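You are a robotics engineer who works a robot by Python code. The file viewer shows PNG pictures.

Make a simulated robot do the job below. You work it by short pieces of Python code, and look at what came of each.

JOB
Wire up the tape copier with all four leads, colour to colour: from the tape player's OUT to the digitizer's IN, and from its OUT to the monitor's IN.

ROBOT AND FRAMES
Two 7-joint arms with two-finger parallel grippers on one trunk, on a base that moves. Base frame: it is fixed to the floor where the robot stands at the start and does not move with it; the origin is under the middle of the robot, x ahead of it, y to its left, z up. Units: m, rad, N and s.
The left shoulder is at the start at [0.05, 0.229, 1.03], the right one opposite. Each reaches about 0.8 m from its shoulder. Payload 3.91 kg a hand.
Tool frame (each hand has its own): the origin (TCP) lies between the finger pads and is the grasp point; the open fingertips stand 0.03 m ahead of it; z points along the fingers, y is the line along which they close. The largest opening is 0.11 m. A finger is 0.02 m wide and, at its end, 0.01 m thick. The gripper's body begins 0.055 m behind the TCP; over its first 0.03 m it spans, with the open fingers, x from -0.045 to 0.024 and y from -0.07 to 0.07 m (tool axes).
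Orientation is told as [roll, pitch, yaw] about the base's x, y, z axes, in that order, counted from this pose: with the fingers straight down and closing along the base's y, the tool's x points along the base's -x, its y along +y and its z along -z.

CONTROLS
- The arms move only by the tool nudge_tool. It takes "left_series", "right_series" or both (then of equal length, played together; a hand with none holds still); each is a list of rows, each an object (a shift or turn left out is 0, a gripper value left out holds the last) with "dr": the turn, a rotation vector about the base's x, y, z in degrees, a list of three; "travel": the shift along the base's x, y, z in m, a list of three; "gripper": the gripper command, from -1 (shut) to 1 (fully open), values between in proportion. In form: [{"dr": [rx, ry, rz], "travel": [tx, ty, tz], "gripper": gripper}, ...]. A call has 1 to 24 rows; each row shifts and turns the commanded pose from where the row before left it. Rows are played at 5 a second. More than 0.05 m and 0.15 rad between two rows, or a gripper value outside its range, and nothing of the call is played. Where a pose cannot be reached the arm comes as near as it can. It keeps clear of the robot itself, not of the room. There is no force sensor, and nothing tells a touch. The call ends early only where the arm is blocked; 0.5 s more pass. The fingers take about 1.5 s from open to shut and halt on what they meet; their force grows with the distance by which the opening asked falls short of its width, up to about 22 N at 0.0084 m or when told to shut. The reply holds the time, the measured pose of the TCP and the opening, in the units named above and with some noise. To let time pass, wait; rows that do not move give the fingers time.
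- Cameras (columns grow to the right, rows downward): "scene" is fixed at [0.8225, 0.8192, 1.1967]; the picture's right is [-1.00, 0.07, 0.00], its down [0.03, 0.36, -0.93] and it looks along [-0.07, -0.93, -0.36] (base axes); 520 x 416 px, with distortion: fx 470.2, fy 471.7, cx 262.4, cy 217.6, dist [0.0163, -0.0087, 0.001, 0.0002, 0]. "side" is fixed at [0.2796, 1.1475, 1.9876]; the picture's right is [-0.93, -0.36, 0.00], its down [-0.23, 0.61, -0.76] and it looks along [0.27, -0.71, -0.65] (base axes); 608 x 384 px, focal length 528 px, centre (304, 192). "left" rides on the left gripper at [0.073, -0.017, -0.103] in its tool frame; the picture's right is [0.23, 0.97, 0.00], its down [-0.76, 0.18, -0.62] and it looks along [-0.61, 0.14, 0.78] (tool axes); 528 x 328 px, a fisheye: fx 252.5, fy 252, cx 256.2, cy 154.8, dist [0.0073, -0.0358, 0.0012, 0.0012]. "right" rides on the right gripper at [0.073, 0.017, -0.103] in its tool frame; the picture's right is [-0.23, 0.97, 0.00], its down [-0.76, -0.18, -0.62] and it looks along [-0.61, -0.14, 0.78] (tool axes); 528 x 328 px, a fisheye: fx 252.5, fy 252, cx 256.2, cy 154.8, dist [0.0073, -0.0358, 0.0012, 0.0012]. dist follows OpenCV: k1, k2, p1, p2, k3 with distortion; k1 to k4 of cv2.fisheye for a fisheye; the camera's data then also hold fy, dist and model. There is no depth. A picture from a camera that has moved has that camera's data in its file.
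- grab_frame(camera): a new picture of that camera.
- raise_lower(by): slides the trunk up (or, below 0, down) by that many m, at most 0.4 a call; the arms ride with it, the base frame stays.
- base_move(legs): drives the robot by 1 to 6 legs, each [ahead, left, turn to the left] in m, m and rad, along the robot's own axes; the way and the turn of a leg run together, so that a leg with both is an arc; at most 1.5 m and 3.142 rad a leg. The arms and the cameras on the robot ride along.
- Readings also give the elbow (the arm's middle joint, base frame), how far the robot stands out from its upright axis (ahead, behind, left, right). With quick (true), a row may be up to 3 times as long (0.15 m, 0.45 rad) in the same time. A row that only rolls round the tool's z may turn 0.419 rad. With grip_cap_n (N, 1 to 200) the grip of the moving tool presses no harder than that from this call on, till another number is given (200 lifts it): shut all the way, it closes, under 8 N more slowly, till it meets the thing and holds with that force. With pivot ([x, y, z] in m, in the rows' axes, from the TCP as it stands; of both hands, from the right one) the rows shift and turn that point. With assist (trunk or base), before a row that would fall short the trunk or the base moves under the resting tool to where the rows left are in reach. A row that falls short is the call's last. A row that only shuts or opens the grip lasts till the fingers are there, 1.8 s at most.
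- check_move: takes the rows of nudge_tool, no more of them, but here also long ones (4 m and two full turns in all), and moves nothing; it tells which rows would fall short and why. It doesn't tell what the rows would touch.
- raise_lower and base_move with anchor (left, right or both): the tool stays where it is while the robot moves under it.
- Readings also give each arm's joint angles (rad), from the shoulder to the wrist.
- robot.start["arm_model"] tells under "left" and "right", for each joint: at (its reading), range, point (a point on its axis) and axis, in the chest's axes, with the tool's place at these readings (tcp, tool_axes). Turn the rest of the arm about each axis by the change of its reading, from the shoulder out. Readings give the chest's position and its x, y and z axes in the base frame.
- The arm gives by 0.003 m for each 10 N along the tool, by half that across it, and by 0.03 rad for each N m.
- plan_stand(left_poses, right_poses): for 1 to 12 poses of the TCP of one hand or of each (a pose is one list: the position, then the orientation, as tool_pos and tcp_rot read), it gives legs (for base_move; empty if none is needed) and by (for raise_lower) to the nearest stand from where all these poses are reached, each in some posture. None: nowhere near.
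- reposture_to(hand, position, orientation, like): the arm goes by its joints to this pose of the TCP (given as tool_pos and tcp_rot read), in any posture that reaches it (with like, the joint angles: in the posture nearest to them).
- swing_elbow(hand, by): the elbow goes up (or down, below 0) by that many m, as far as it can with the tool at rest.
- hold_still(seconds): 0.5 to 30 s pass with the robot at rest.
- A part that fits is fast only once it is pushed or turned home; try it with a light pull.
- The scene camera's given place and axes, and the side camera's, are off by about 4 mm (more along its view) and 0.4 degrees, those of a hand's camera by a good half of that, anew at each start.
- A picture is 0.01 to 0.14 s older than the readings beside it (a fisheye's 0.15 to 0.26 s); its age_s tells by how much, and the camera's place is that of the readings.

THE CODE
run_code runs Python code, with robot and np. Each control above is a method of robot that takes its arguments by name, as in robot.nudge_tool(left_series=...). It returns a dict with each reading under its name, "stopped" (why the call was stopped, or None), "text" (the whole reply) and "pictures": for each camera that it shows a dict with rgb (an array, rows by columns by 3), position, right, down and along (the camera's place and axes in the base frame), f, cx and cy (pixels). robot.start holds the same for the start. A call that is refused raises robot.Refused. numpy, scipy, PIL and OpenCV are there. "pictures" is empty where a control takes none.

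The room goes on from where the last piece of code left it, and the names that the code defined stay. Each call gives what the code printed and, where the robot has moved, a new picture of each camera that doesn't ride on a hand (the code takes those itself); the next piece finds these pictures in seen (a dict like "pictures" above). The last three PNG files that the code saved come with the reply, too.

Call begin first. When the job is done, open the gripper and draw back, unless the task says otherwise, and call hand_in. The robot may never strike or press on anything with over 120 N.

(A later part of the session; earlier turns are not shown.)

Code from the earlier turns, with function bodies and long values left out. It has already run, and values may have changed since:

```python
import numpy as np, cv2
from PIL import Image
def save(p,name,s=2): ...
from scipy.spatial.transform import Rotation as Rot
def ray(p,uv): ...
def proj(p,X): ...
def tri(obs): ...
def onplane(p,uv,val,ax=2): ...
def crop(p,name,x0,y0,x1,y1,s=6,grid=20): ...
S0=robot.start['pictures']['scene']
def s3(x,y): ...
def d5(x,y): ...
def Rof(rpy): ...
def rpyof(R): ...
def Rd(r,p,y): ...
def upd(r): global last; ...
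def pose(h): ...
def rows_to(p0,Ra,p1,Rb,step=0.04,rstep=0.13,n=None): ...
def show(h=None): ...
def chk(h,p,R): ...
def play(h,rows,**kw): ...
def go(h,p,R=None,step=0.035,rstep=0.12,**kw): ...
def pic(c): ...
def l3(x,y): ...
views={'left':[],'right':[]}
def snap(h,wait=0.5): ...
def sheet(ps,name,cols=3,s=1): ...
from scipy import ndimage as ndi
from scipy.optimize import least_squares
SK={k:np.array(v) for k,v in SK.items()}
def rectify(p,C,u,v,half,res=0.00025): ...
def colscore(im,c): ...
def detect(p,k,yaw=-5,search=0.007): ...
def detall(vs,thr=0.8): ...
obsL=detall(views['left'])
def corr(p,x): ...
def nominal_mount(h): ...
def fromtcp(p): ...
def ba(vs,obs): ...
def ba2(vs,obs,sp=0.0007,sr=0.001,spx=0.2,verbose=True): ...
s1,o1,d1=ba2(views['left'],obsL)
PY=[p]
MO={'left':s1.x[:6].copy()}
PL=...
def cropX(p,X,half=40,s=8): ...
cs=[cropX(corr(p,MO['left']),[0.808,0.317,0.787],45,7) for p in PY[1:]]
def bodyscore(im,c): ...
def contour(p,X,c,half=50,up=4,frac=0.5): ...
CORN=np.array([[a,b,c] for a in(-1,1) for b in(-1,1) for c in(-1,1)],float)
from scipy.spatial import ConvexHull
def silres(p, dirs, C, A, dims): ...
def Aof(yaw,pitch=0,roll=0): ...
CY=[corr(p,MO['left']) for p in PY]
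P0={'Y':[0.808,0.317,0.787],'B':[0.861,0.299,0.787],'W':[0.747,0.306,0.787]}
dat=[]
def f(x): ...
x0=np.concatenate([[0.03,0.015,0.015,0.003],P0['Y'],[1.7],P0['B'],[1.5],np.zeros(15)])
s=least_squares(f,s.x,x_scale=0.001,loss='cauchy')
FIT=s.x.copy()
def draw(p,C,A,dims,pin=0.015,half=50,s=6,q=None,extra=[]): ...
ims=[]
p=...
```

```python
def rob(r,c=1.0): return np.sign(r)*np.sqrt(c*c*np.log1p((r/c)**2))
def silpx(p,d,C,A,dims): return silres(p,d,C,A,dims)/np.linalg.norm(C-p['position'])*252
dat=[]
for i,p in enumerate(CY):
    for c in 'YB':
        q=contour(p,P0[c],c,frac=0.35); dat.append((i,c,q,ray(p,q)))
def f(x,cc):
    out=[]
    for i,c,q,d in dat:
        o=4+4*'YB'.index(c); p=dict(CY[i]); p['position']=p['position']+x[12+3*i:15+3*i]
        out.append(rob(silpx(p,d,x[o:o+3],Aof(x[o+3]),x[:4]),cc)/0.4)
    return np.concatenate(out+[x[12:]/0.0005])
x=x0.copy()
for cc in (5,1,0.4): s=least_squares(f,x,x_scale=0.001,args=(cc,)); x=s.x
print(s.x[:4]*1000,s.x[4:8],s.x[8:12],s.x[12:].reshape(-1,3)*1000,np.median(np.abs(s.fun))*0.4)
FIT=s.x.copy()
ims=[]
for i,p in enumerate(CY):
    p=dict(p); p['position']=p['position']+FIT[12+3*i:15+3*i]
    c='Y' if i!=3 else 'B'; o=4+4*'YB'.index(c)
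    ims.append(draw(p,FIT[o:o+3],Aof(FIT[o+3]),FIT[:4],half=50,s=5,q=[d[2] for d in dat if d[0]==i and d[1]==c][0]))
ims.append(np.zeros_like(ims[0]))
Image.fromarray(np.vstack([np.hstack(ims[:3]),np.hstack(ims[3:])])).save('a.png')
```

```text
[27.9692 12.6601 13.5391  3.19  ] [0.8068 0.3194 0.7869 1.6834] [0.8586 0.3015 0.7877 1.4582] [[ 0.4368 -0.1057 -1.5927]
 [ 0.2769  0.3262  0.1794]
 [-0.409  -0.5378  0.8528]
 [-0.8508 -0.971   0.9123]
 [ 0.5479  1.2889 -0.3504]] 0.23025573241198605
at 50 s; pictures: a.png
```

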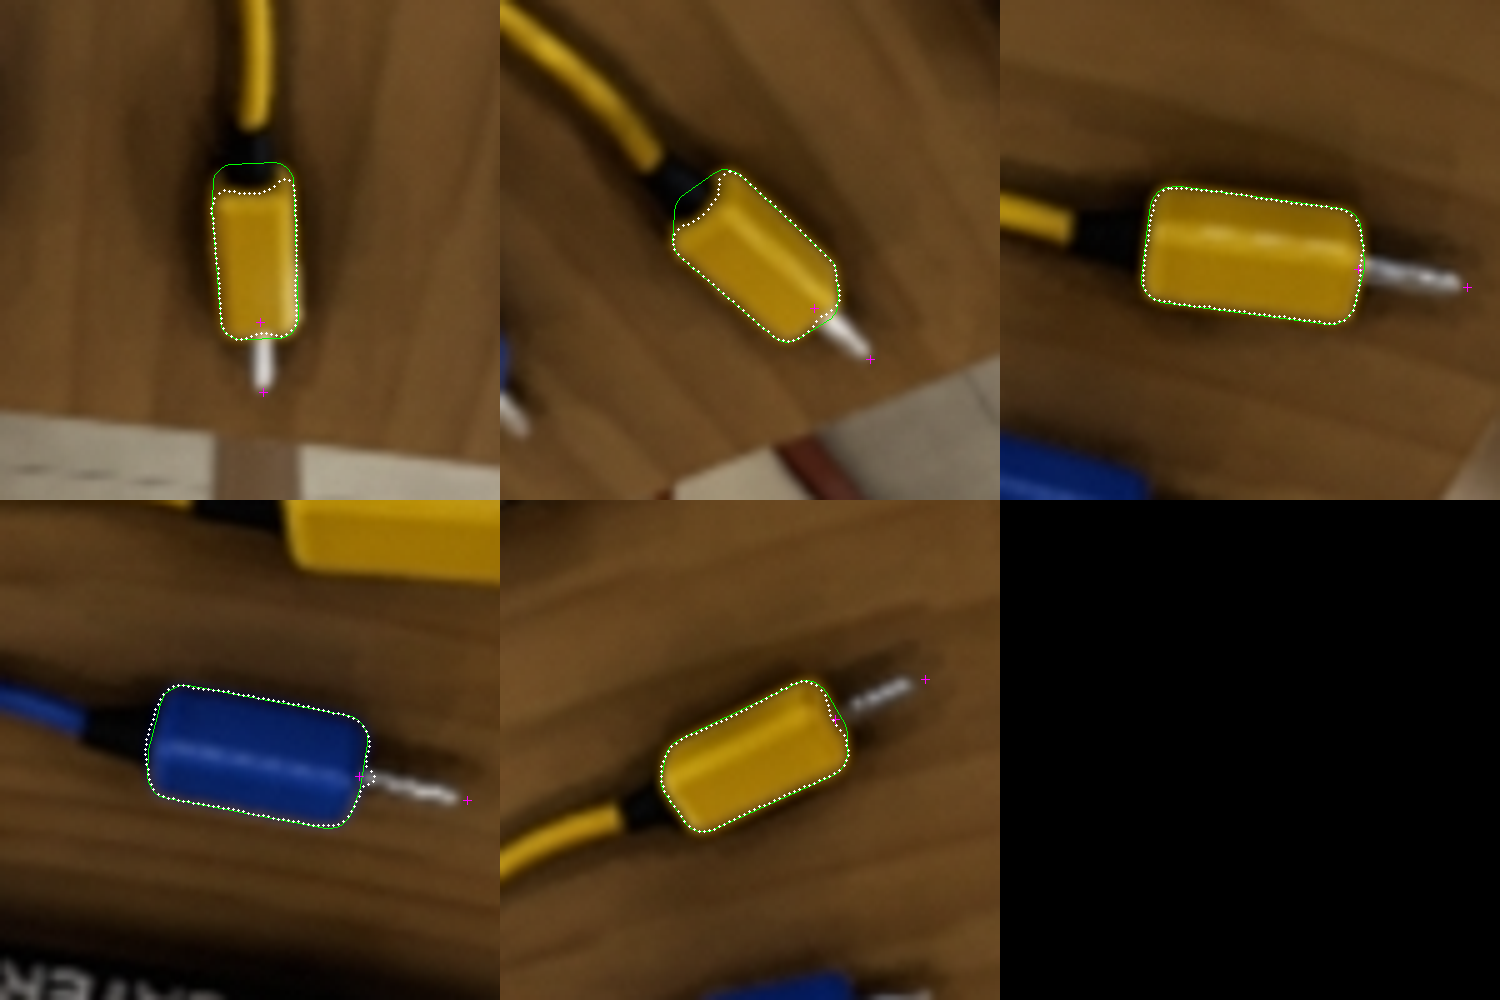

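```python
VR=[corr(p,s1.x[:6]+d1[i]) for i,p in enumerate(views['left'])]
PR={'Y':[0.859,-0.146,0.787],'B':[0.801,-0.165,0.787]}
dat=[]
for i,p in enumerate(VR):
    for c in 'YB':
        uv=proj(p,PR[c])
        if 40<uv[0]<490 and uv[1]>12:
            q=contour(p,PR[c],c,frac=0.35); dat.append((i,c,q,ray(p,q)))
print([(d[0],d[1]) for d in dat])
def f(x,cc):
    return np.concatenate([rob(silpx(VR[i],d,x[4+4*'YB'.index(c):7+4*'YB'.index(c)],Aof(x[7+4*'YB'.index(c)]),x[:4]),cc)/0.4 for i,c,q,d in dat])
x=np.concatenate([FIT[:4],PR['Y'],[-1.5],PR['B'],[-1.7]])
for cc in (5,1,0.4): s=least_squares(f,x,x_scale=0.001,args=(cc,)); x=s.x
print(x[:4]*1000,x[4:8],x[8:12],np.median(np.abs(s.fun))*0.4)
FR=x.copy()
ims=[draw(VR[i],x[4+4*'YB'.index(c):7+4*'YB'.index(c)],Aof(x[7+4*'YB'.index(c)]),x[:4],pin=0.014,half=40,s=5,q=q) for i,c,q,d in dat][-8:]
Image.fromarray(np.vstack([np.hstack(ims[:4]),np.hstack(ims[4:8])])).save('a.png')
# table height from wood grain
def tabpatch(p,z,c=(0.875,0.04)):
    im,_,_=rectify(p,np.array([c[0],c[1],z]),np.array([0,1.,0]),np.array([1.,0,0]),0.025,0.0005)
    g=im.astype(np.float32).mean(2); return ndi.gaussian_filter(g,1)-ndi.gaussian_filter(g,6)
for z in np.arange(0.776,0.785,0.001):
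    P=[tabpatch(VR[i],z)[8:-8,8:-8].ravel() for i in (0,1,2,4,5,9)]
    print(round(z,4),np.corrcoef(P)[np.triu_indices(6,1)].mean().round(3),end='; ')
```

```text
[(2, 'Y'), (2, 'B'), (4, 'Y'), (5, 'Y'), (6, 'Y'), (7, 'Y'), (7, 'B'), (8, 'Y'), (8, 'B')]
[26.4895 12.7851 13.0856  2.6736] [ 0.8609 -0.1485  0.7871 -1.4678] [ 0.803  -0.1661  0.7872 -1.6954] 0.23487562170168508
0.776 0.647; 0.777 0.738; 0.778 0.814; 0.779 0.858; 0.78 0.866; 0.781 0.832; 0.782 0.76; 0.783 0.664; 0.784 0.562; 0.785 0.463;
at 50 s; pictures: a.png
```

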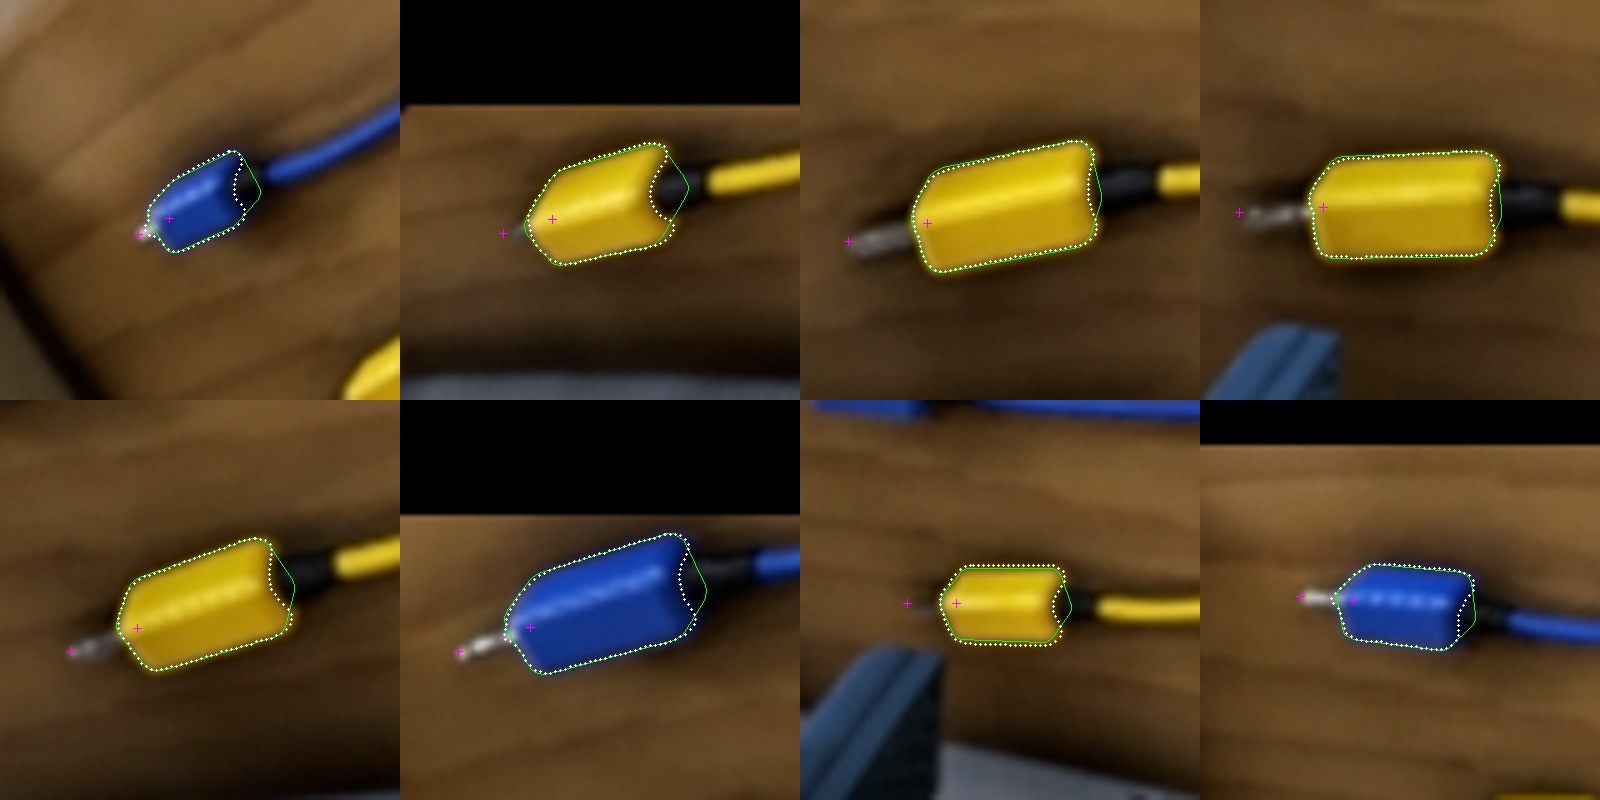

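```python
DIM=np.array([0.0277,0.013,0.0133,0.003]); ZT=0.7797; ZA=0.7868; TIP=0.028
def grip(h,w,**kw):
    g=float(np.clip(w/0.055-1,-1,1))
    return play(h,[{'gripper':g}],**kw)
def cam(p): return corr(p,MO[p['h']])
def toolfromcam(p):
    t,M=nominal_mount(p['h']); Rt=np.stack([p['right'],p['down'],p['along']],1)@M.T
    return p['position']-Rt@t,Rt
def graspose(C,yaw,tilt,clear=0.0015,back=0.001):
    R=Rd(0,-tilt,np.degrees(yaw)); a=np.radians(tilt)
    z=ZT+clear+0.03*np.cos(a)+0.009*np.sin(a)
    d=(z-ZA)/np.cos(a)
    P=np.array([C[0],C[1],ZA])-back*np.array([np.cos(yaw),np.sin(yaw),0])-d*R[:,2]
    return P,R
def fitplug(p,C,yaw,c,fixz=True,frac=0.35):
    q=contour(p,C,c,frac=frac); d=ray(p,q)
    x=np.array([C[0],C[1],yaw])
    for cc in (3,1,0.4):
        s=least_squares(lambda x:rob(silpx(p,d,np.array([x[0],x[1],C[2]]),Aof(x[2]),DIM),cc),x,x_scale=[0.001,0.001,0.05]); x=s.x
    return np.array([x[0],x[1],C[2]]),x[2],q,np.median(np.abs(s.fun))
go('left',[0.80,0.31,0.87],Rd(0,-10,30))
C=np.array([0.8068,0.3194,ZA]); yaw=1.6834
P,R=graspose(C,yaw,10)
go('left',P+[0,0,0.04],R); grip('left',0.04)
go('left',P+[0,0,0.018],R)
for i in range(3):
    p=snap('left'); print(p['tcp'],toolfromcam(p)[0],np.degrees(rpyof(p['R'])),np.degrees(rpyof(toolfromcam(p)[1])))
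C,yaw,q,e=fitplug(cam(p),C,yaw,'Y'); print(C,np.degrees(yaw),e,P)
save(p,'l.png',2); Image.fromarray(draw(cam(p),C,Aof(yaw),DIM,pin=0.014,q=q,half=60,s=7)).save('a.png')
```

```text
[0.8074 0.3119 0.8286] [0.8088 0.3109 0.8297] [ 0.2292 -9.7976 96.3142] [ 0.3308 -9.666  96.3337]
[0.8074 0.312  0.8287] [0.8088 0.3109 0.8298] [ 0.2292 -9.7976 96.3142] [ 0.3233 -9.6623 96.3428]
[0.8074 0.312  0.8287] [0.8088 0.3109 0.8298] [ 0.2292 -9.7976 96.3142] [ 0.3277 -9.6645 96.3488]
[0.806  0.3189 0.7868] 97.90124417656781 0.36142096367662235 [0.8074 0.3139 0.8123]
at 58 s; pictures: scene, side, l.png, a.png
```

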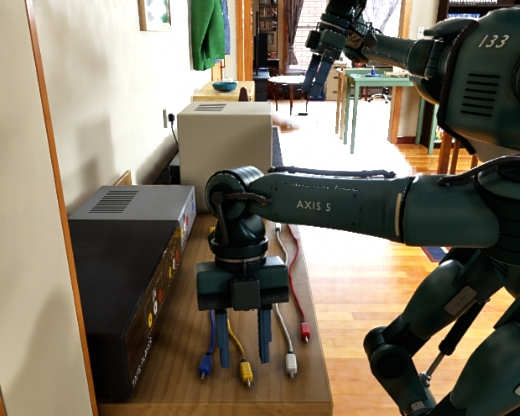

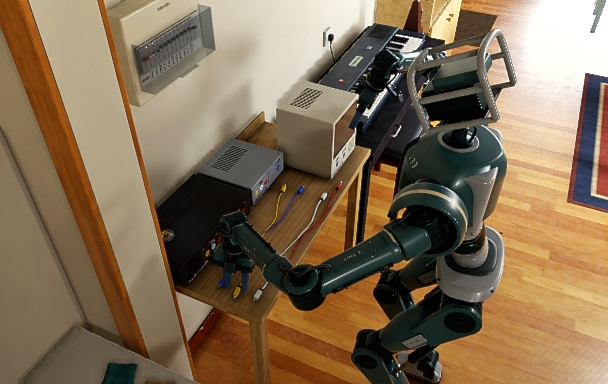

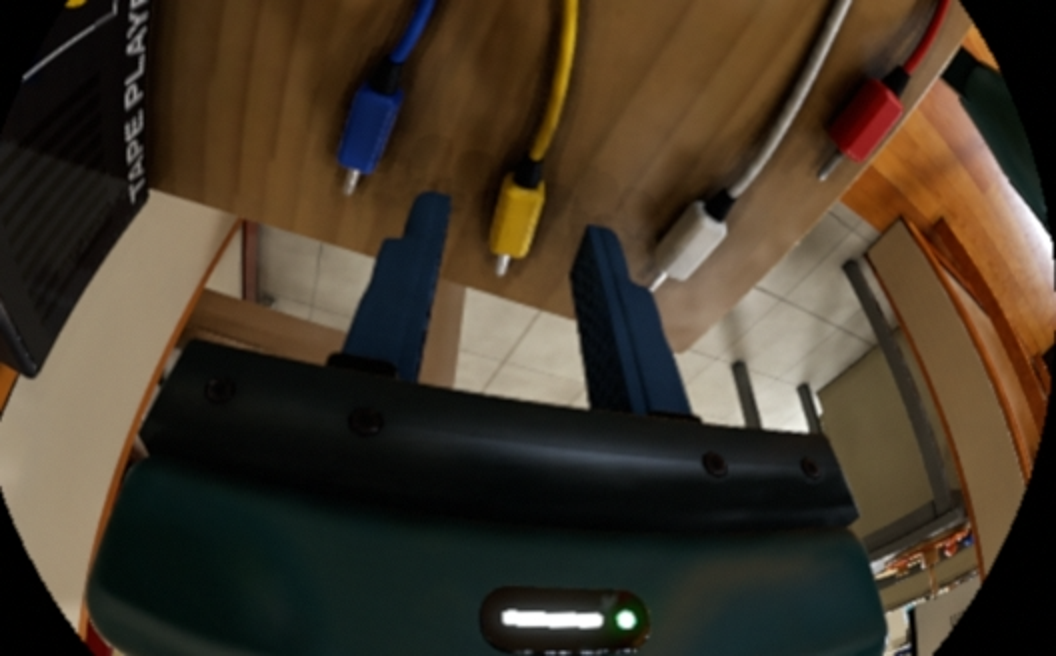

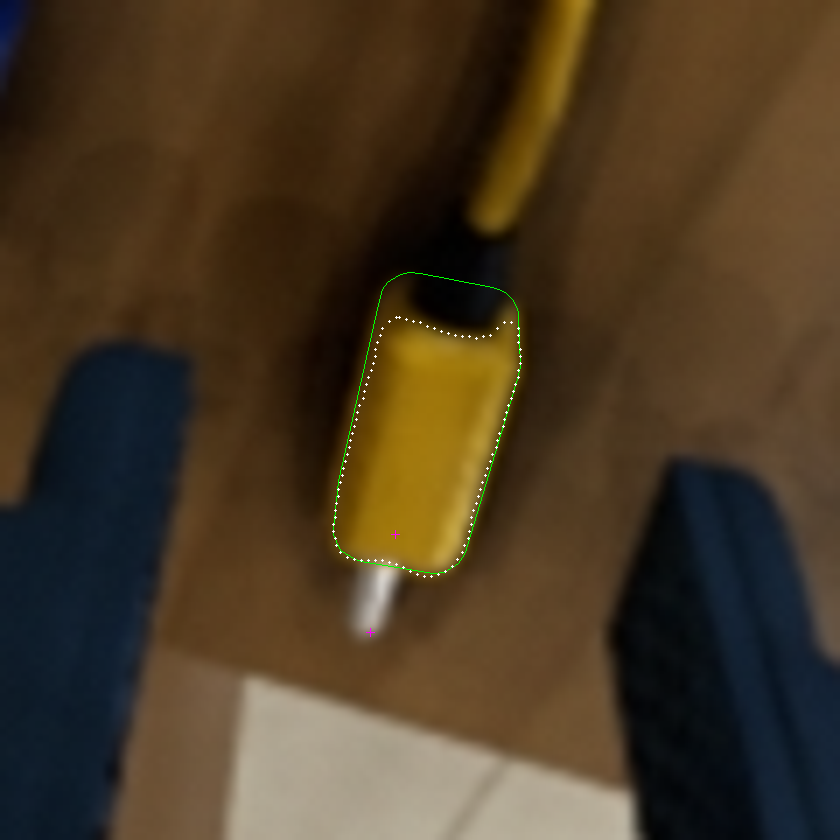

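```python
def est(p): return 0.65*toolfromcam(p)[0]+0.35*p['tcp']
def rel(h,d,dr=(0,0,0),step=0.02,**kw):
    d=np.array(d,float); dr=np.array(dr,float)
    n=int(max(1,np.ceil(np.linalg.norm(d)/step),np.ceil(np.linalg.norm(dr)/6)))
    return play(h,[{'travel':[float(x) for x in d/n],'dr':[float(x) for x in dr/n]} for _ in range(n)],**kw)
C=np.array([0.8064,0.3191,ZA]); P,R=graspose(C,1.69,10)
d=P-est(p); print(d)
rel('left',d,step=0.006)
p=snap('left'); print(P,p['tcp'],toolfromcam(p)[0])
C2,yaw,q,e=fitplug(cam(p),C,yaw,'Y'); print(C2,np.degrees(yaw),e)
t,Rt=toolfromcam(p); print('plug in tool',Rt.T@(C2-t))
pre=p
save(p,'l.png',2); Image.fromarray(draw(cam(p),C2,Aof(yaw),DIM,pin=0.014,q=q,half=60,s=7)).save('a.png')
crop(pic('scene'),'b.png',200,320,300,400,9)
```

```text
[-0.0012  0.0023 -0.0171]
[0.8071 0.3136 0.8123] [0.8084 0.3145 0.8116] [0.8068 0.3145 0.8125]
[0.8049 0.3203 0.7868] 96.98669539417976 0.22517345366502883
plug in tool [-0.0016  0.0012  0.0264]
at 60 s; pictures: scene, side, l.png, a.png, b.png
```

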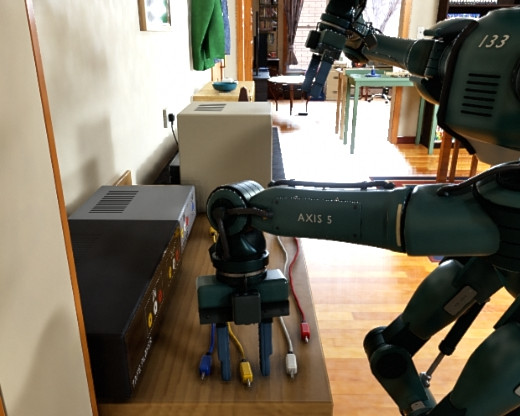

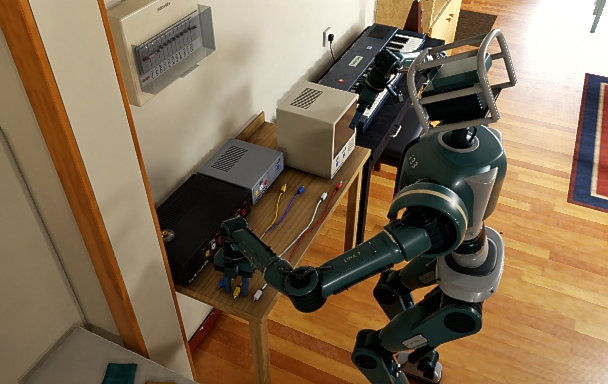

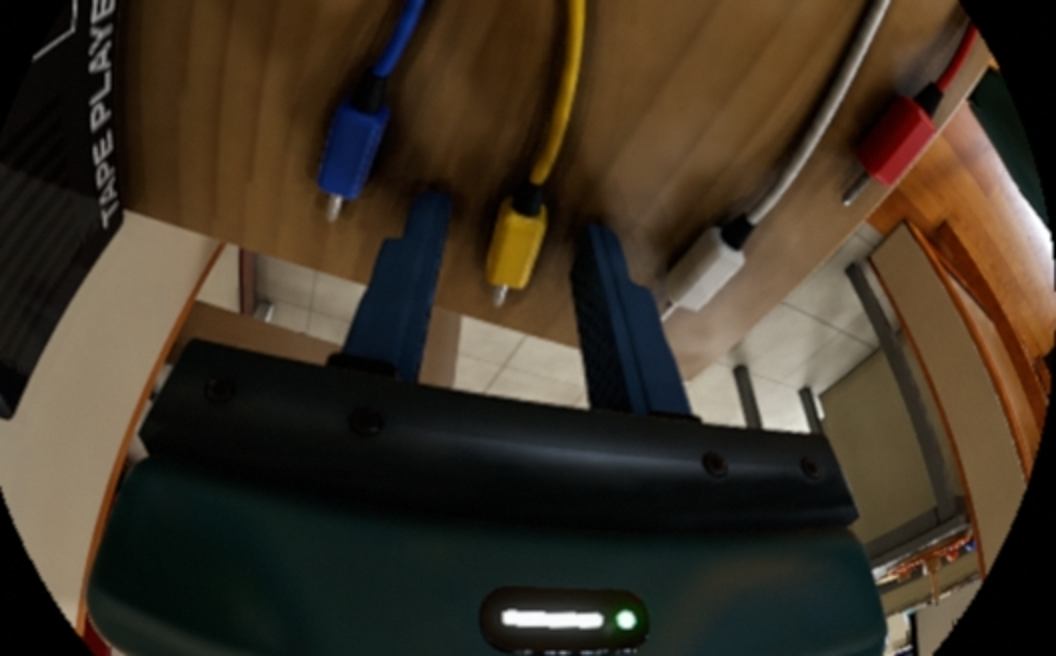

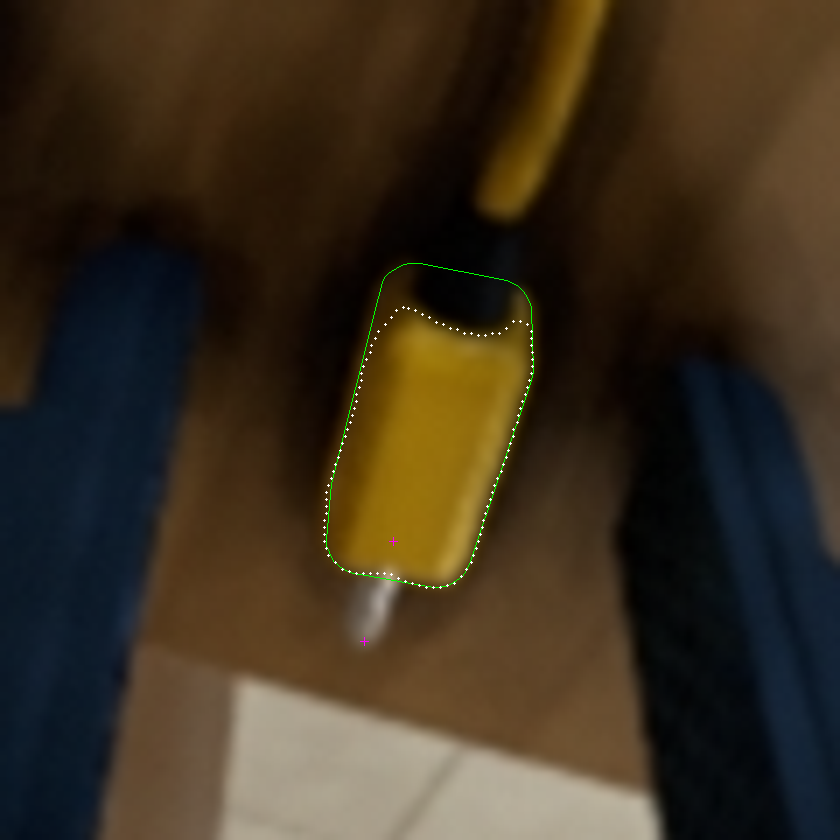

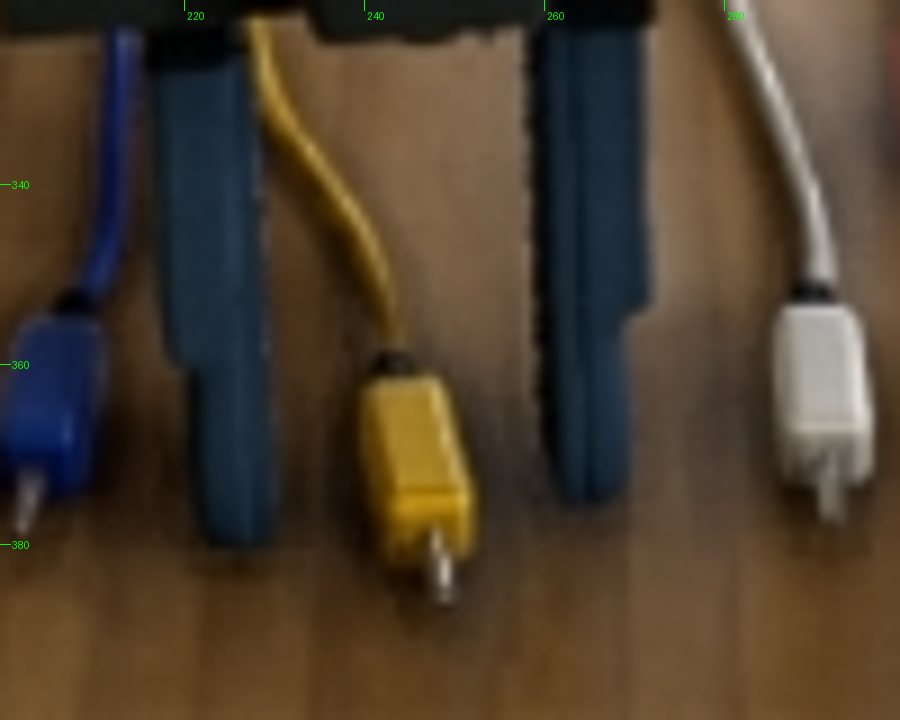

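```python
grip('left',0.0)
g0=snap('left'); print(g0['w'],g0['tcp'],toolfromcam(g0)[0])
rel('left',[0,0,0.04],step=0.01)
g1=snap('left'); print(g1['w'],g1['tcp'])
def hc(p,x0=215,y0=75,x1=305,y1=175,s=7,gain=1.0):
    a=np.array(Image.fromarray(p['rgb']).crop((x0,y0,x1,y1)).resize(((x1-x0)*s,(y1-y0)*s),Image.BICUBIC))
    return np.clip(a*gain,0,255).astype(np.uint8)
Image.fromarray(np.hstack([hc(g0),hc(g1)])).save('a.png')
```

```text
0.0119 [0.8084 0.3146 0.8115] [0.8068 0.3146 0.8124]
0.0119 [0.8081 0.3144 0.8511]
at 63 s; pictures: scene, side, a.png
```

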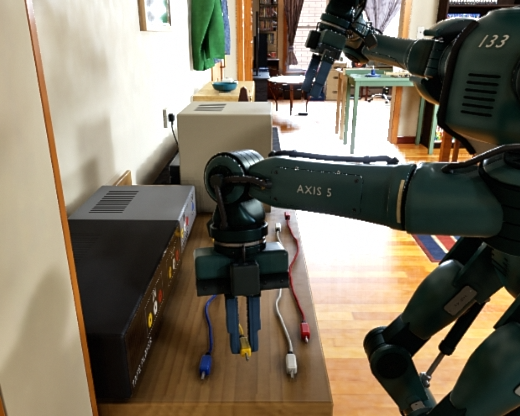

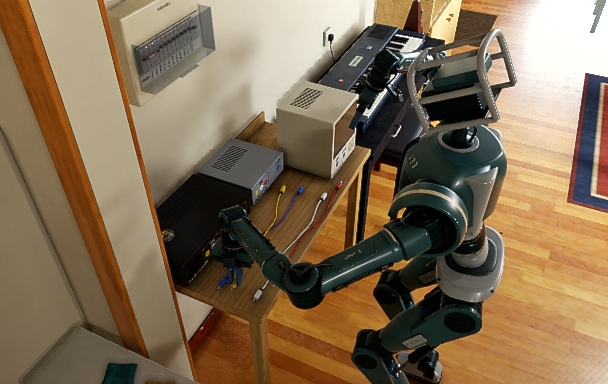

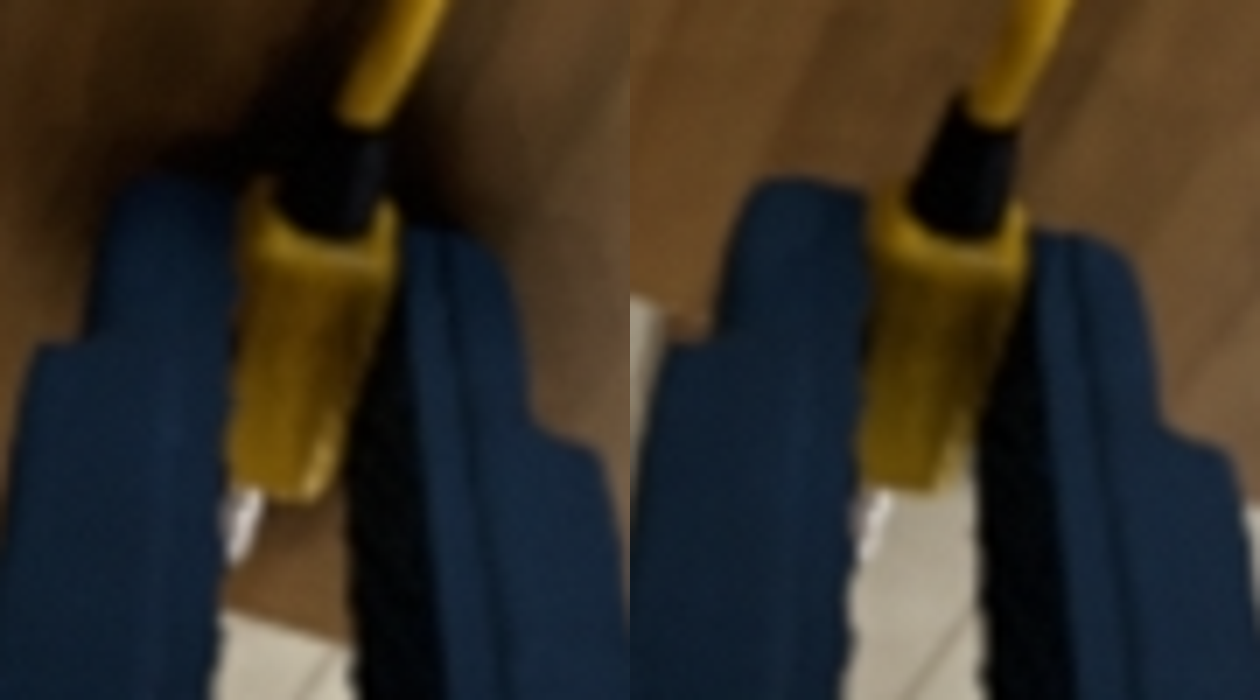

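```python
def holdmodel(g,uv,dz=0):
    c=cam(g); t,Rt=toolfromcam(g)
    zoff=est(g)[2]-t[2]+dz
    X=onplane(c,uv,ZA-zoff)
    ax=np.cross(Rt[:,1],[0,0,1.]); ax/=np.linalg.norm(ax)
    if ax@Rt[:,0]>0: ax=-ax
    return {'tip':Rt.T@(X-t),'ax':Rt.T@ax}
H=holdmodel(g0,(248.3,154.2)); print(H)
YAW={'t':-5.04,'i':-5.04,'d':-3.93,'m':-5.5,'o':-5.5}
def nrm(k): a=np.radians(YAW[k[0]]); return np.array([np.cos(a),np.sin(a),0])
def inspose(H,k,gap,roll=0):
    a=H['ax']; y=np.array([0,1.,0]); y=y-a*(y@a); y/=np.linalg.norm(y)
    Bt=np.stack([a,y,np.cross(a,y)],1)
    Bw=Aof(np.radians(YAW[k[0]]),0,np.radians(roll))
    R=Bw@Bt.T
    return SK[k]-gap*nrm(k)-R@H['tip'],R
P,R=inspose(H,'tY',0.03); print(P,np.degrees(rpyof(R)))
go('left',[0.83,0.22,0.88],Rd(0,-10,45),step=0.02,rstep=0.09)
go('left',P+[0,0,0.005],R,step=0.02,rstep=0.09)
p=snap('left'); show('left'); save(p,'l.png',3)
```

```text
{'tip': array([-0.0307,  0.0017,  0.0309]), 'ax': array([-0.9857,  0.    ,  0.1684])}
[0.8593 0.1118 0.8489] [ 0.     -9.6925 -5.04  ]
ERR left [-0.0012 -0.002   0.002 ] 0.004344843135128155
ERR left [ 0.0015  0.0033 -0.0001] 0.003953662139916162
left [0.8598 0.1153 0.8532] [ 0.  -9.9 -4.9] w 0.0119 q [ 1.3   0.4  -1.44  1.27  1.21 -1.4   0.79] elb [0.62 0.33 1.06]
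at 68 s; pictures: scene, side, l.png
```

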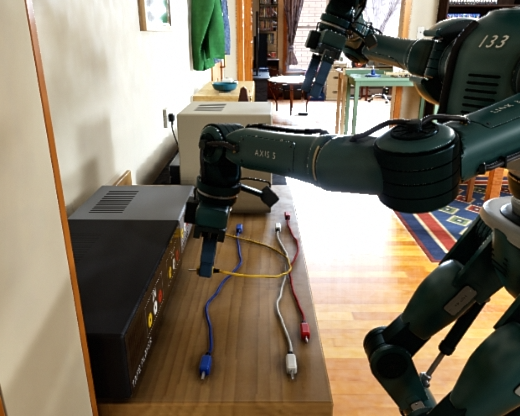

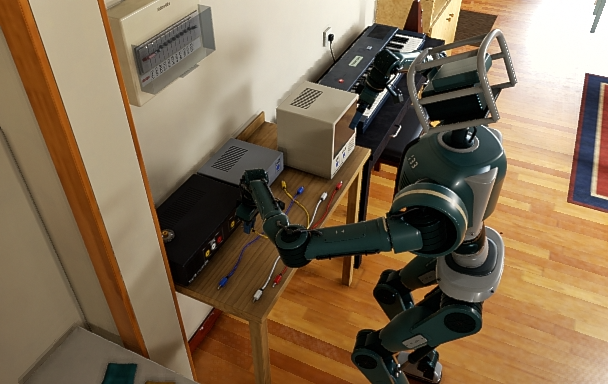

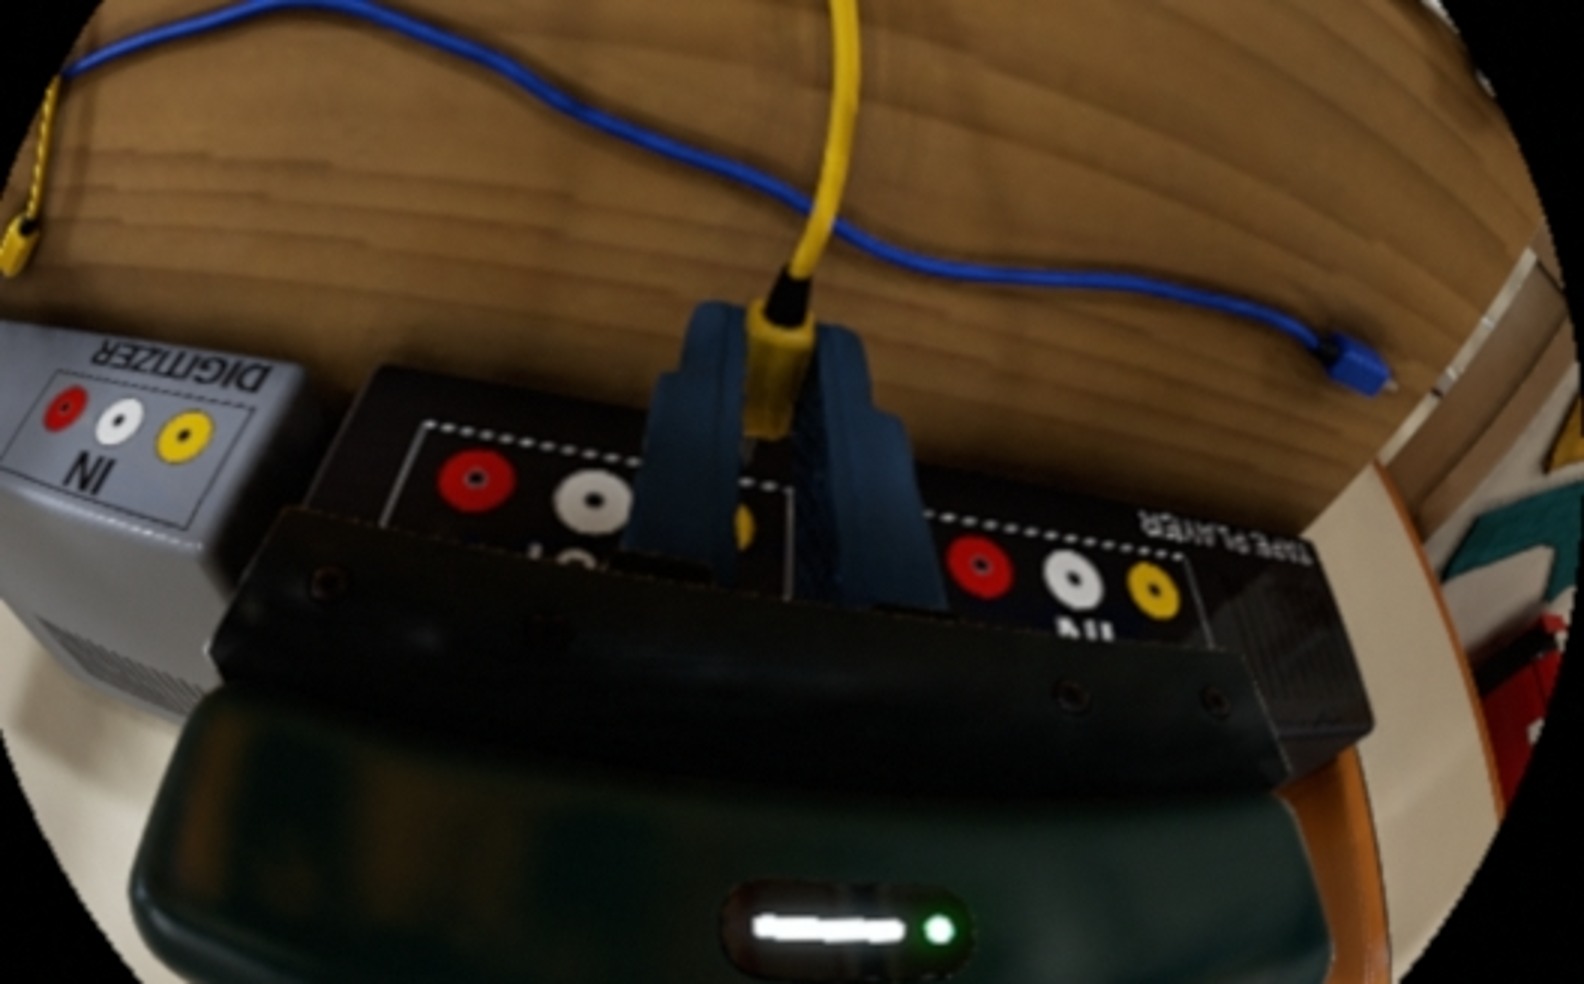

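```python
def locate(p,thr=0.85,verbose=False):
    c=cam(p); ob=[]
    for k in SK:
        if k in USED: continue
        d=detect(c,k,search=0.005)
        if d and d[1]>thr and d[2]<1.6: ob.append((k,d[0]))
    def mk(x):
        q=dict(c); q['position']=c['position']+x[:3]; M=Rot.from_rotvec(x[3:]).as_matrix()
        for a in ('right','down','along'): q[a]=M@c[a]
        return q
    def f(x):
        q=mk(x)
        return np.concatenate([rob(np.ravel([proj(q,SK[k])-uv for k,uv in ob]),0.3)/0.12,x[:3]/0.001,x[3:]/0.001])
    s=least_squares(f,np.zeros(6),x_scale=0.001)
    if verbose: print([k for k,_ in ob],'shift mm',s.x[:3]*1000,'deg',np.degrees(s.x[3:]),'res',np.abs(s.fun[:-6]).max()*0.12 if ob else None)
    q=mk(s.x); t,Rt=toolfromcam(p); M=Rot.from_rotvec(s.x[3:]).as_matrix()
    t2=q['position']+M@(t-c['position'])
    return q,t2,M@Rt,len(ob)
USED=set()
def tiperr(p,H,k,verbose=False):
    q,t,Rt,n=locate(p,verbose=verbose); A=Aof(np.radians(YAW[k[0]]))
    e=A.T@(t+Rt@H['tip']-SK[k]); a=A.T@Rt@H['ax']
    print('tip (in,left,up) mm',(e*1000).round(2),'axis yaw/pitch deg',np.degrees([a[1],a[2]]).round(2),'n',n)
    return e,a,q,t,Rt
def servo(h,H,k,gap,n=4,tol=0.0003,step=0.005):
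    A=Aof(np.radians(YAW[k[0]]))
    for i in range(n+1):
        p=snap(h); e,a,q,t,Rt=tiperr(p,H,k,verbose=(i==0))
        d=np.array([-gap,0,0])-e
        if (np.abs(d[1:]).max()<tol and abs(d[0])<0.001) or i==n: break
        rel(h,A@d,step=step)
    return p,q,t,Rt
p,q,t,Rt=servo('left',H,'tY',0.006)
sc=pic('scene'); crop(sc,'b.png',150,230,240,300,12)
Image.fromarray(hc(p,gain=1.8,s=9)).save('a.png')
print(proj(sc,[t+Rt@H['tip'],SK['tY'],SK['tW'],SK['tR'],SK['iR'],SK['iW'],SK['iY']]))
```

```text
['iY', 'iW', 'iR', 'tW', 'tR', 'dY', 'dW', 'dR'] shift mm [ 0.3364  0.9425 -0.0376] deg [-0.0612  0.0017  0.0615] res 0.0706133110910048
tip (in,left,up) mm [-29.28   2.58   4.43] axis yaw/pitch deg [0.28 0.03] n 8
tip (in,left,up) mm [-5.68 -0.74  0.26] axis yaw/pitch deg [0.26 0.08] n 7
tip (in,left,up) mm [-5.83  0.41 -0.88] axis yaw/pitch deg [0.28 0.03] n 7
tip (in,left,up) mm [-6.87  0.32  0.05] axis yaw/pitch deg [0.26 0.09] n 7
tip (in,left,up) mm [-5.72 -0.52  0.03] axis yaw/pitch deg [0.28 0.15] n 7
[[174.6717 275.0431]
 [171.2075 275.186 ]
 [174.8354 266.477 ]
 [178.1868 258.3787]
 [161.504  298.6536]
 [156.6933 310.1394]
 [151.4718 322.6826]]
at 73 s; pictures: scene, side, b.png, a.png
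```

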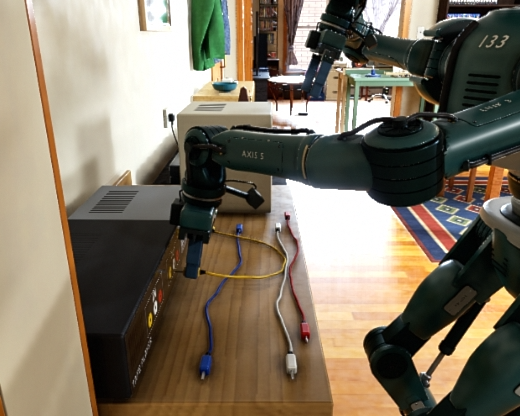

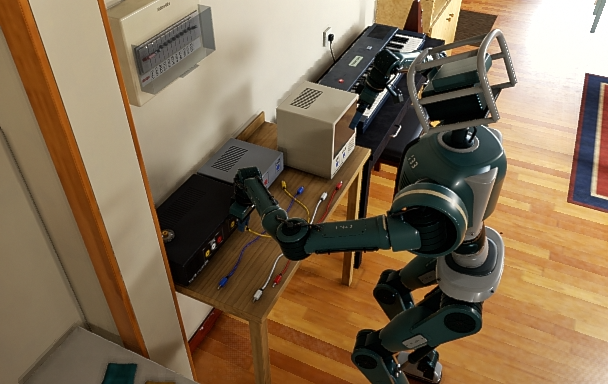

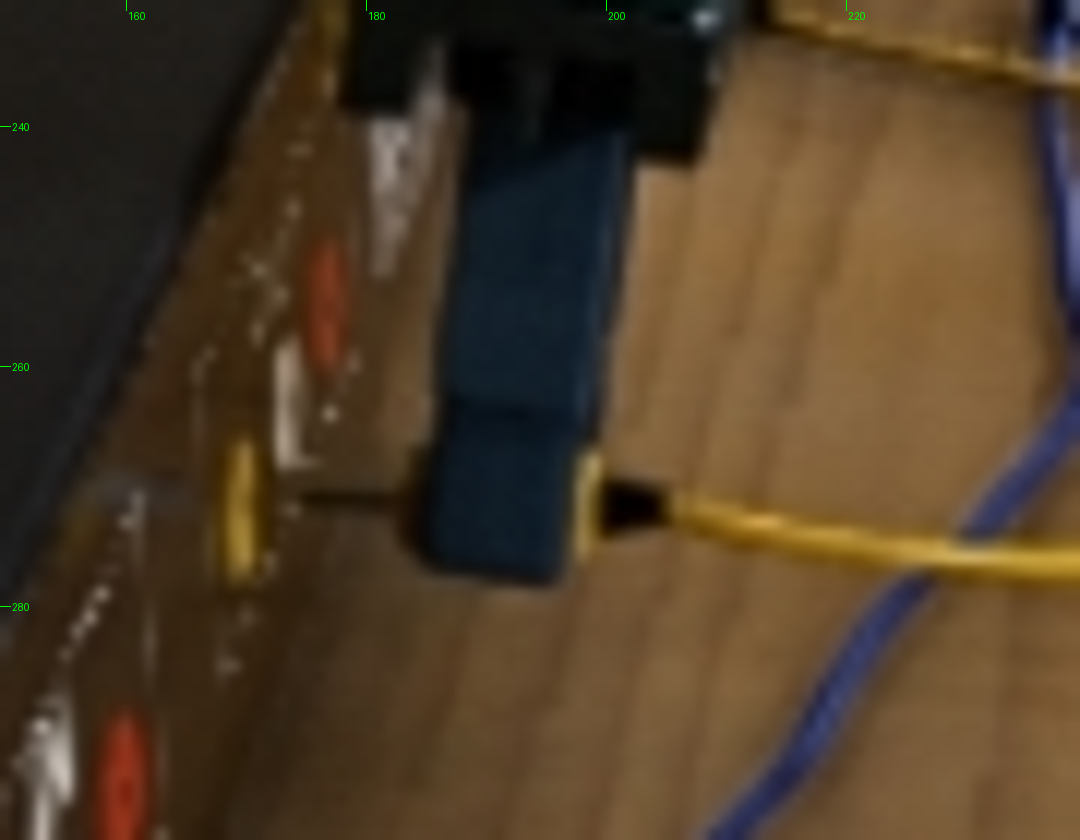

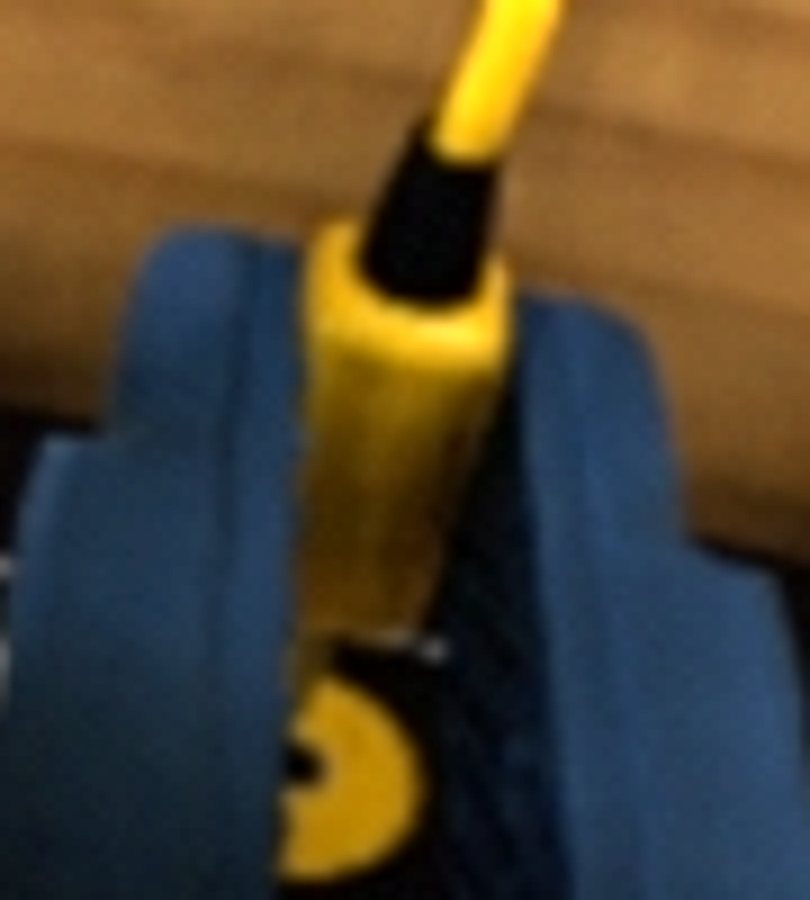

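```python
def avgpic(c,n=4):
    ps=[pic(c) for _ in range(n)]; p=dict(ps[0]); p['rgb']=np.mean([a['rgb'] for a in ps],0).round().astype(np.uint8); return p
def blob(p,uv,c,rx=3.5,ry=9):
    s=colscore(p['rgb'],c); yy,xx=np.mgrid[:s.shape[0],:s.shape[1]]; u=np.array(uv,float)
    for i in range(4):
        m=(((xx-u[0])/rx)**2+((yy-u[1])/ry)**2)<1
        v=s[m]; lo,hi=np.percentile(v,20),np.percentile(v,95); w=np.clip((v-lo)/(hi-lo)-0.3,0,0.4)
        u=np.array([(w*xx[m]).sum(),(w*yy[m]).sum()])/w.sum()
    return u
ob=[]
for k in ['iY','iR','tY','tR','dY','dR','dB']:
    pr=proj(S0,SK[k]); sc_=0.75/np.linalg.norm(SK[k]-S0['position'])
    u=blob(S0,pr+[-1.6,-3.2],k[1],3.8*sc_**2+0.8,8.5*sc_); ob.append((SK[k],u)); print(k,u,u-pr)
for X,u in [([0.8068,0.3194,ZA+0.002],s3(738,1112))]: print(np.array(u)-proj(S0,X))
def fs(x): 
    c=corr(S0,x); return np.concatenate([np.ravel([proj(c,X)-u for X,u in ob])/0.25,x[:3]/0.004,x[3:]/0.007])
s=least_squares(fs,np.zeros(6),x_scale=0.001); MO['scene']=s.x; print(s.x,s.fun[:-6].reshape(-1,2)*0.25)
def overlay(p,Xs,center,half=30,s=14,gain=1.5):
    im,(x0,y0)=cropX(p,center,half,s); im=np.ascontiguousarray(np.clip(im*gain,0,255).astype(np.uint8))
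    for X in Xs:
        u=(proj(p,X)-[x0,y0]+.5)*s; cv2.drawMarker(im,(int(u[0]),int(u[1])),(0,255,255),cv2.MARKER_CROSS,9,1)
    return im
def plugpts(H,t,Rt): return [t+Rt@(H['tip']-d*H['ax']) for d in (0,0.007,0.014,0.042,0.054)]
sc=corr(avgpic('scene'),MO['scene'])
Image.fromarray(overlay(sc,plugpts(H,t,Rt)+[SK['tY'],SK['tR'],SK['iR']],t+Rt@(H['tip']-0.02*H['ax']),gain=2,s=18)).save('a.png')
```

```text
iY [149.6465 319.533 ] [-1.8253 -3.1496]
iR [159.7627 295.6449] [-1.7414 -3.0086]
tY [169.6803 271.7742] [-1.5272 -3.4118]
tR [176.7232 254.7967] [-1.4636 -3.582 ]
dY [181.2116 232.6844] [-1.9311 -3.422 ]
dR [186.5854 220.5122] [-1.1695 -3.7352]
dB [192.2633 206.0676] [-1.1901 -3.5584]
[-1.1867 -2.7169]
[ 0.0011 -0.0007  0.003  -0.0082  0.0014 -0.0008] [[-0.0084  0.0157]
 [ 0.0198 -0.2284]
 [-0.0842  0.0724]
 [-0.069   0.1689]
 [ 0.489  -0.0931]
 [-0.2179  0.1668]
 [-0.1297 -0.0761]]
at 73 s; pictures: a.png
```

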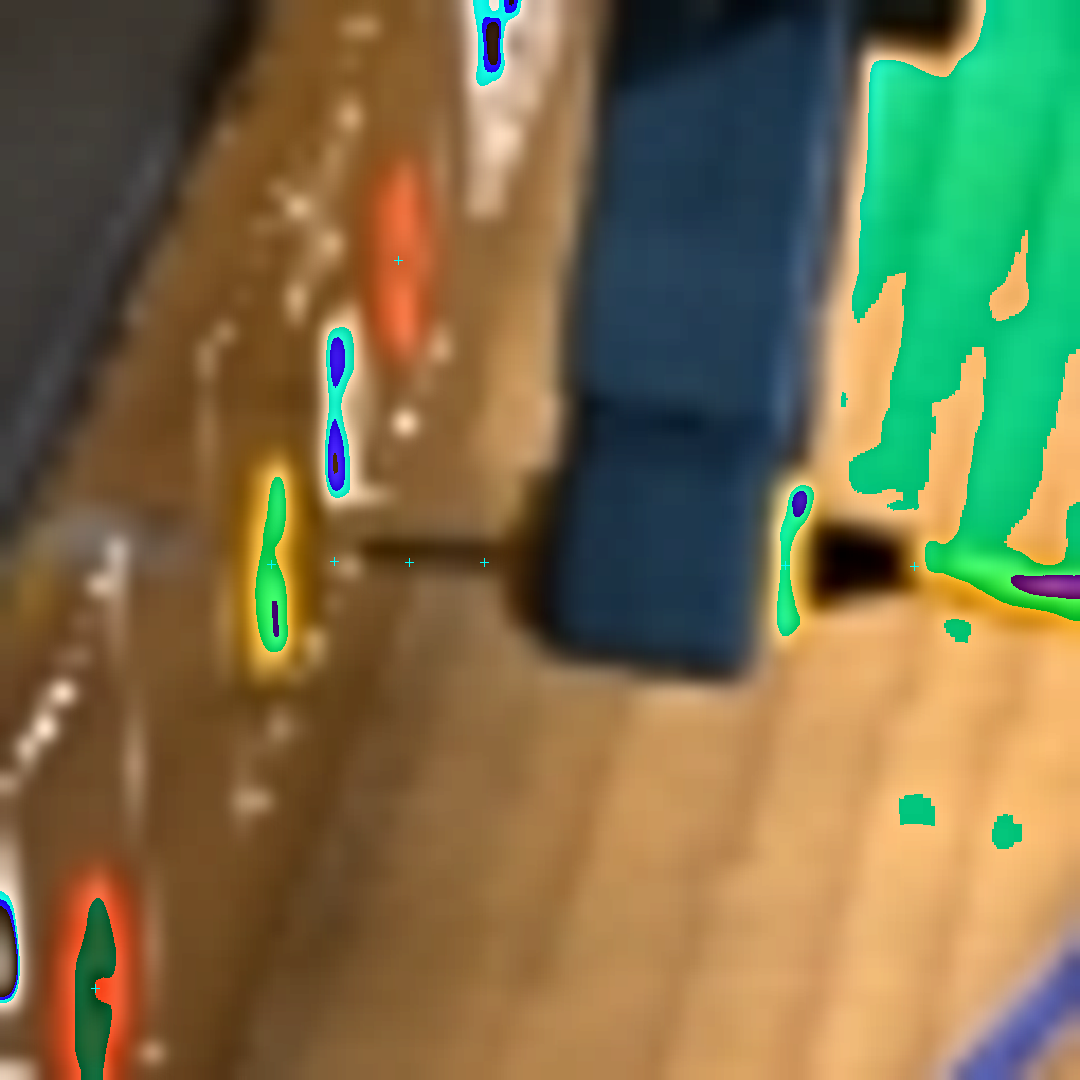

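```python
def overlay(p,Xs,center,half=30,s=14,gain=1.5):
    im,(x0,y0)=cropX(p,center,half,s); im=np.ascontiguousarray(np.clip(im.astype(float)*gain,0,255).astype(np.uint8))
    for X in Xs:
        u=(proj(p,X)-[x0,y0]+.5)*s; cv2.drawMarker(im,(int(u[0]),int(u[1])),(0,255,255),cv2.MARKER_CROSS,9,1)
    return im
def hc(p,x0=215,y0=75,x1=305,y1=175,s=7,gain=1.0):
    a=np.array(Image.fromarray(p['rgb']).crop((x0,y0,x1,y1)).resize(((x1-x0)*s,(y1-y0)*s),Image.BICUBIC))
    return np.clip(a.astype(float)*gain,0,255).astype(np.uint8)
def slip(pa,pb,box=(252,88,275,120)):
    x0,y0,x1,y1=box
    def g(p):
        a=p['rgb'].astype(np.float32).sum(2); a=np.log(a+30); return cv2.resize(a[y0-8:y1+8,x0-8:x1+8],None,fx=5,fy=5,interpolation=cv2.INTER_CUBIC)
    a,b=g(pa),g(pb); m=cv2.matchTemplate(b,a[40:-40,40:-40],cv2.TM_CCOEFF_NORMED); j,i=np.unravel_index(m.argmax(),m.shape)
    return (i-40)/5,(j-40)/5,round(float(m.max()),2)
def push(h,H,k,d,ref,step=0.002):
    A=Aof(np.radians(YAW[k[0]])); rel(h,A@np.array(d),step=step)
    p=snap(h); e,a,q,t,Rt=tiperr(p,H,k); print('   slip px',slip(ref,p),'w',p['w'])
    return p,e,t,Rt
def report(ref,p,H,t,Rt,k):
    sc=corr(avgpic('scene',3),MO['scene'])
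    o=overlay(sc,plugpts(H,t,Rt)+[SK[k]],t+Rt@(H['tip']-0.02*H['ax']),half=25,s=12,gain=1.6)
    Image.fromarray(np.hstack([hc(ref,s=6,gain=1.7),hc(p,s=6,gain=1.7),o])).save('a.png')
ref=p
p,e,t,Rt=push('left',H,'tY',[0.0097,0.0004,-0.0001],ref)
report(ref,p,H,t,Rt,'tY')
```

```text
tip (in,left,up) mm [ 2.3   0.42 -0.17] axis yaw/pitch deg [ 0.32 -0.24] n 7
   slip px (np.float64(0.0), np.float64(0.0), 0.99) w 0.0119
at 75 s; pictures: scene, side, a.png
```

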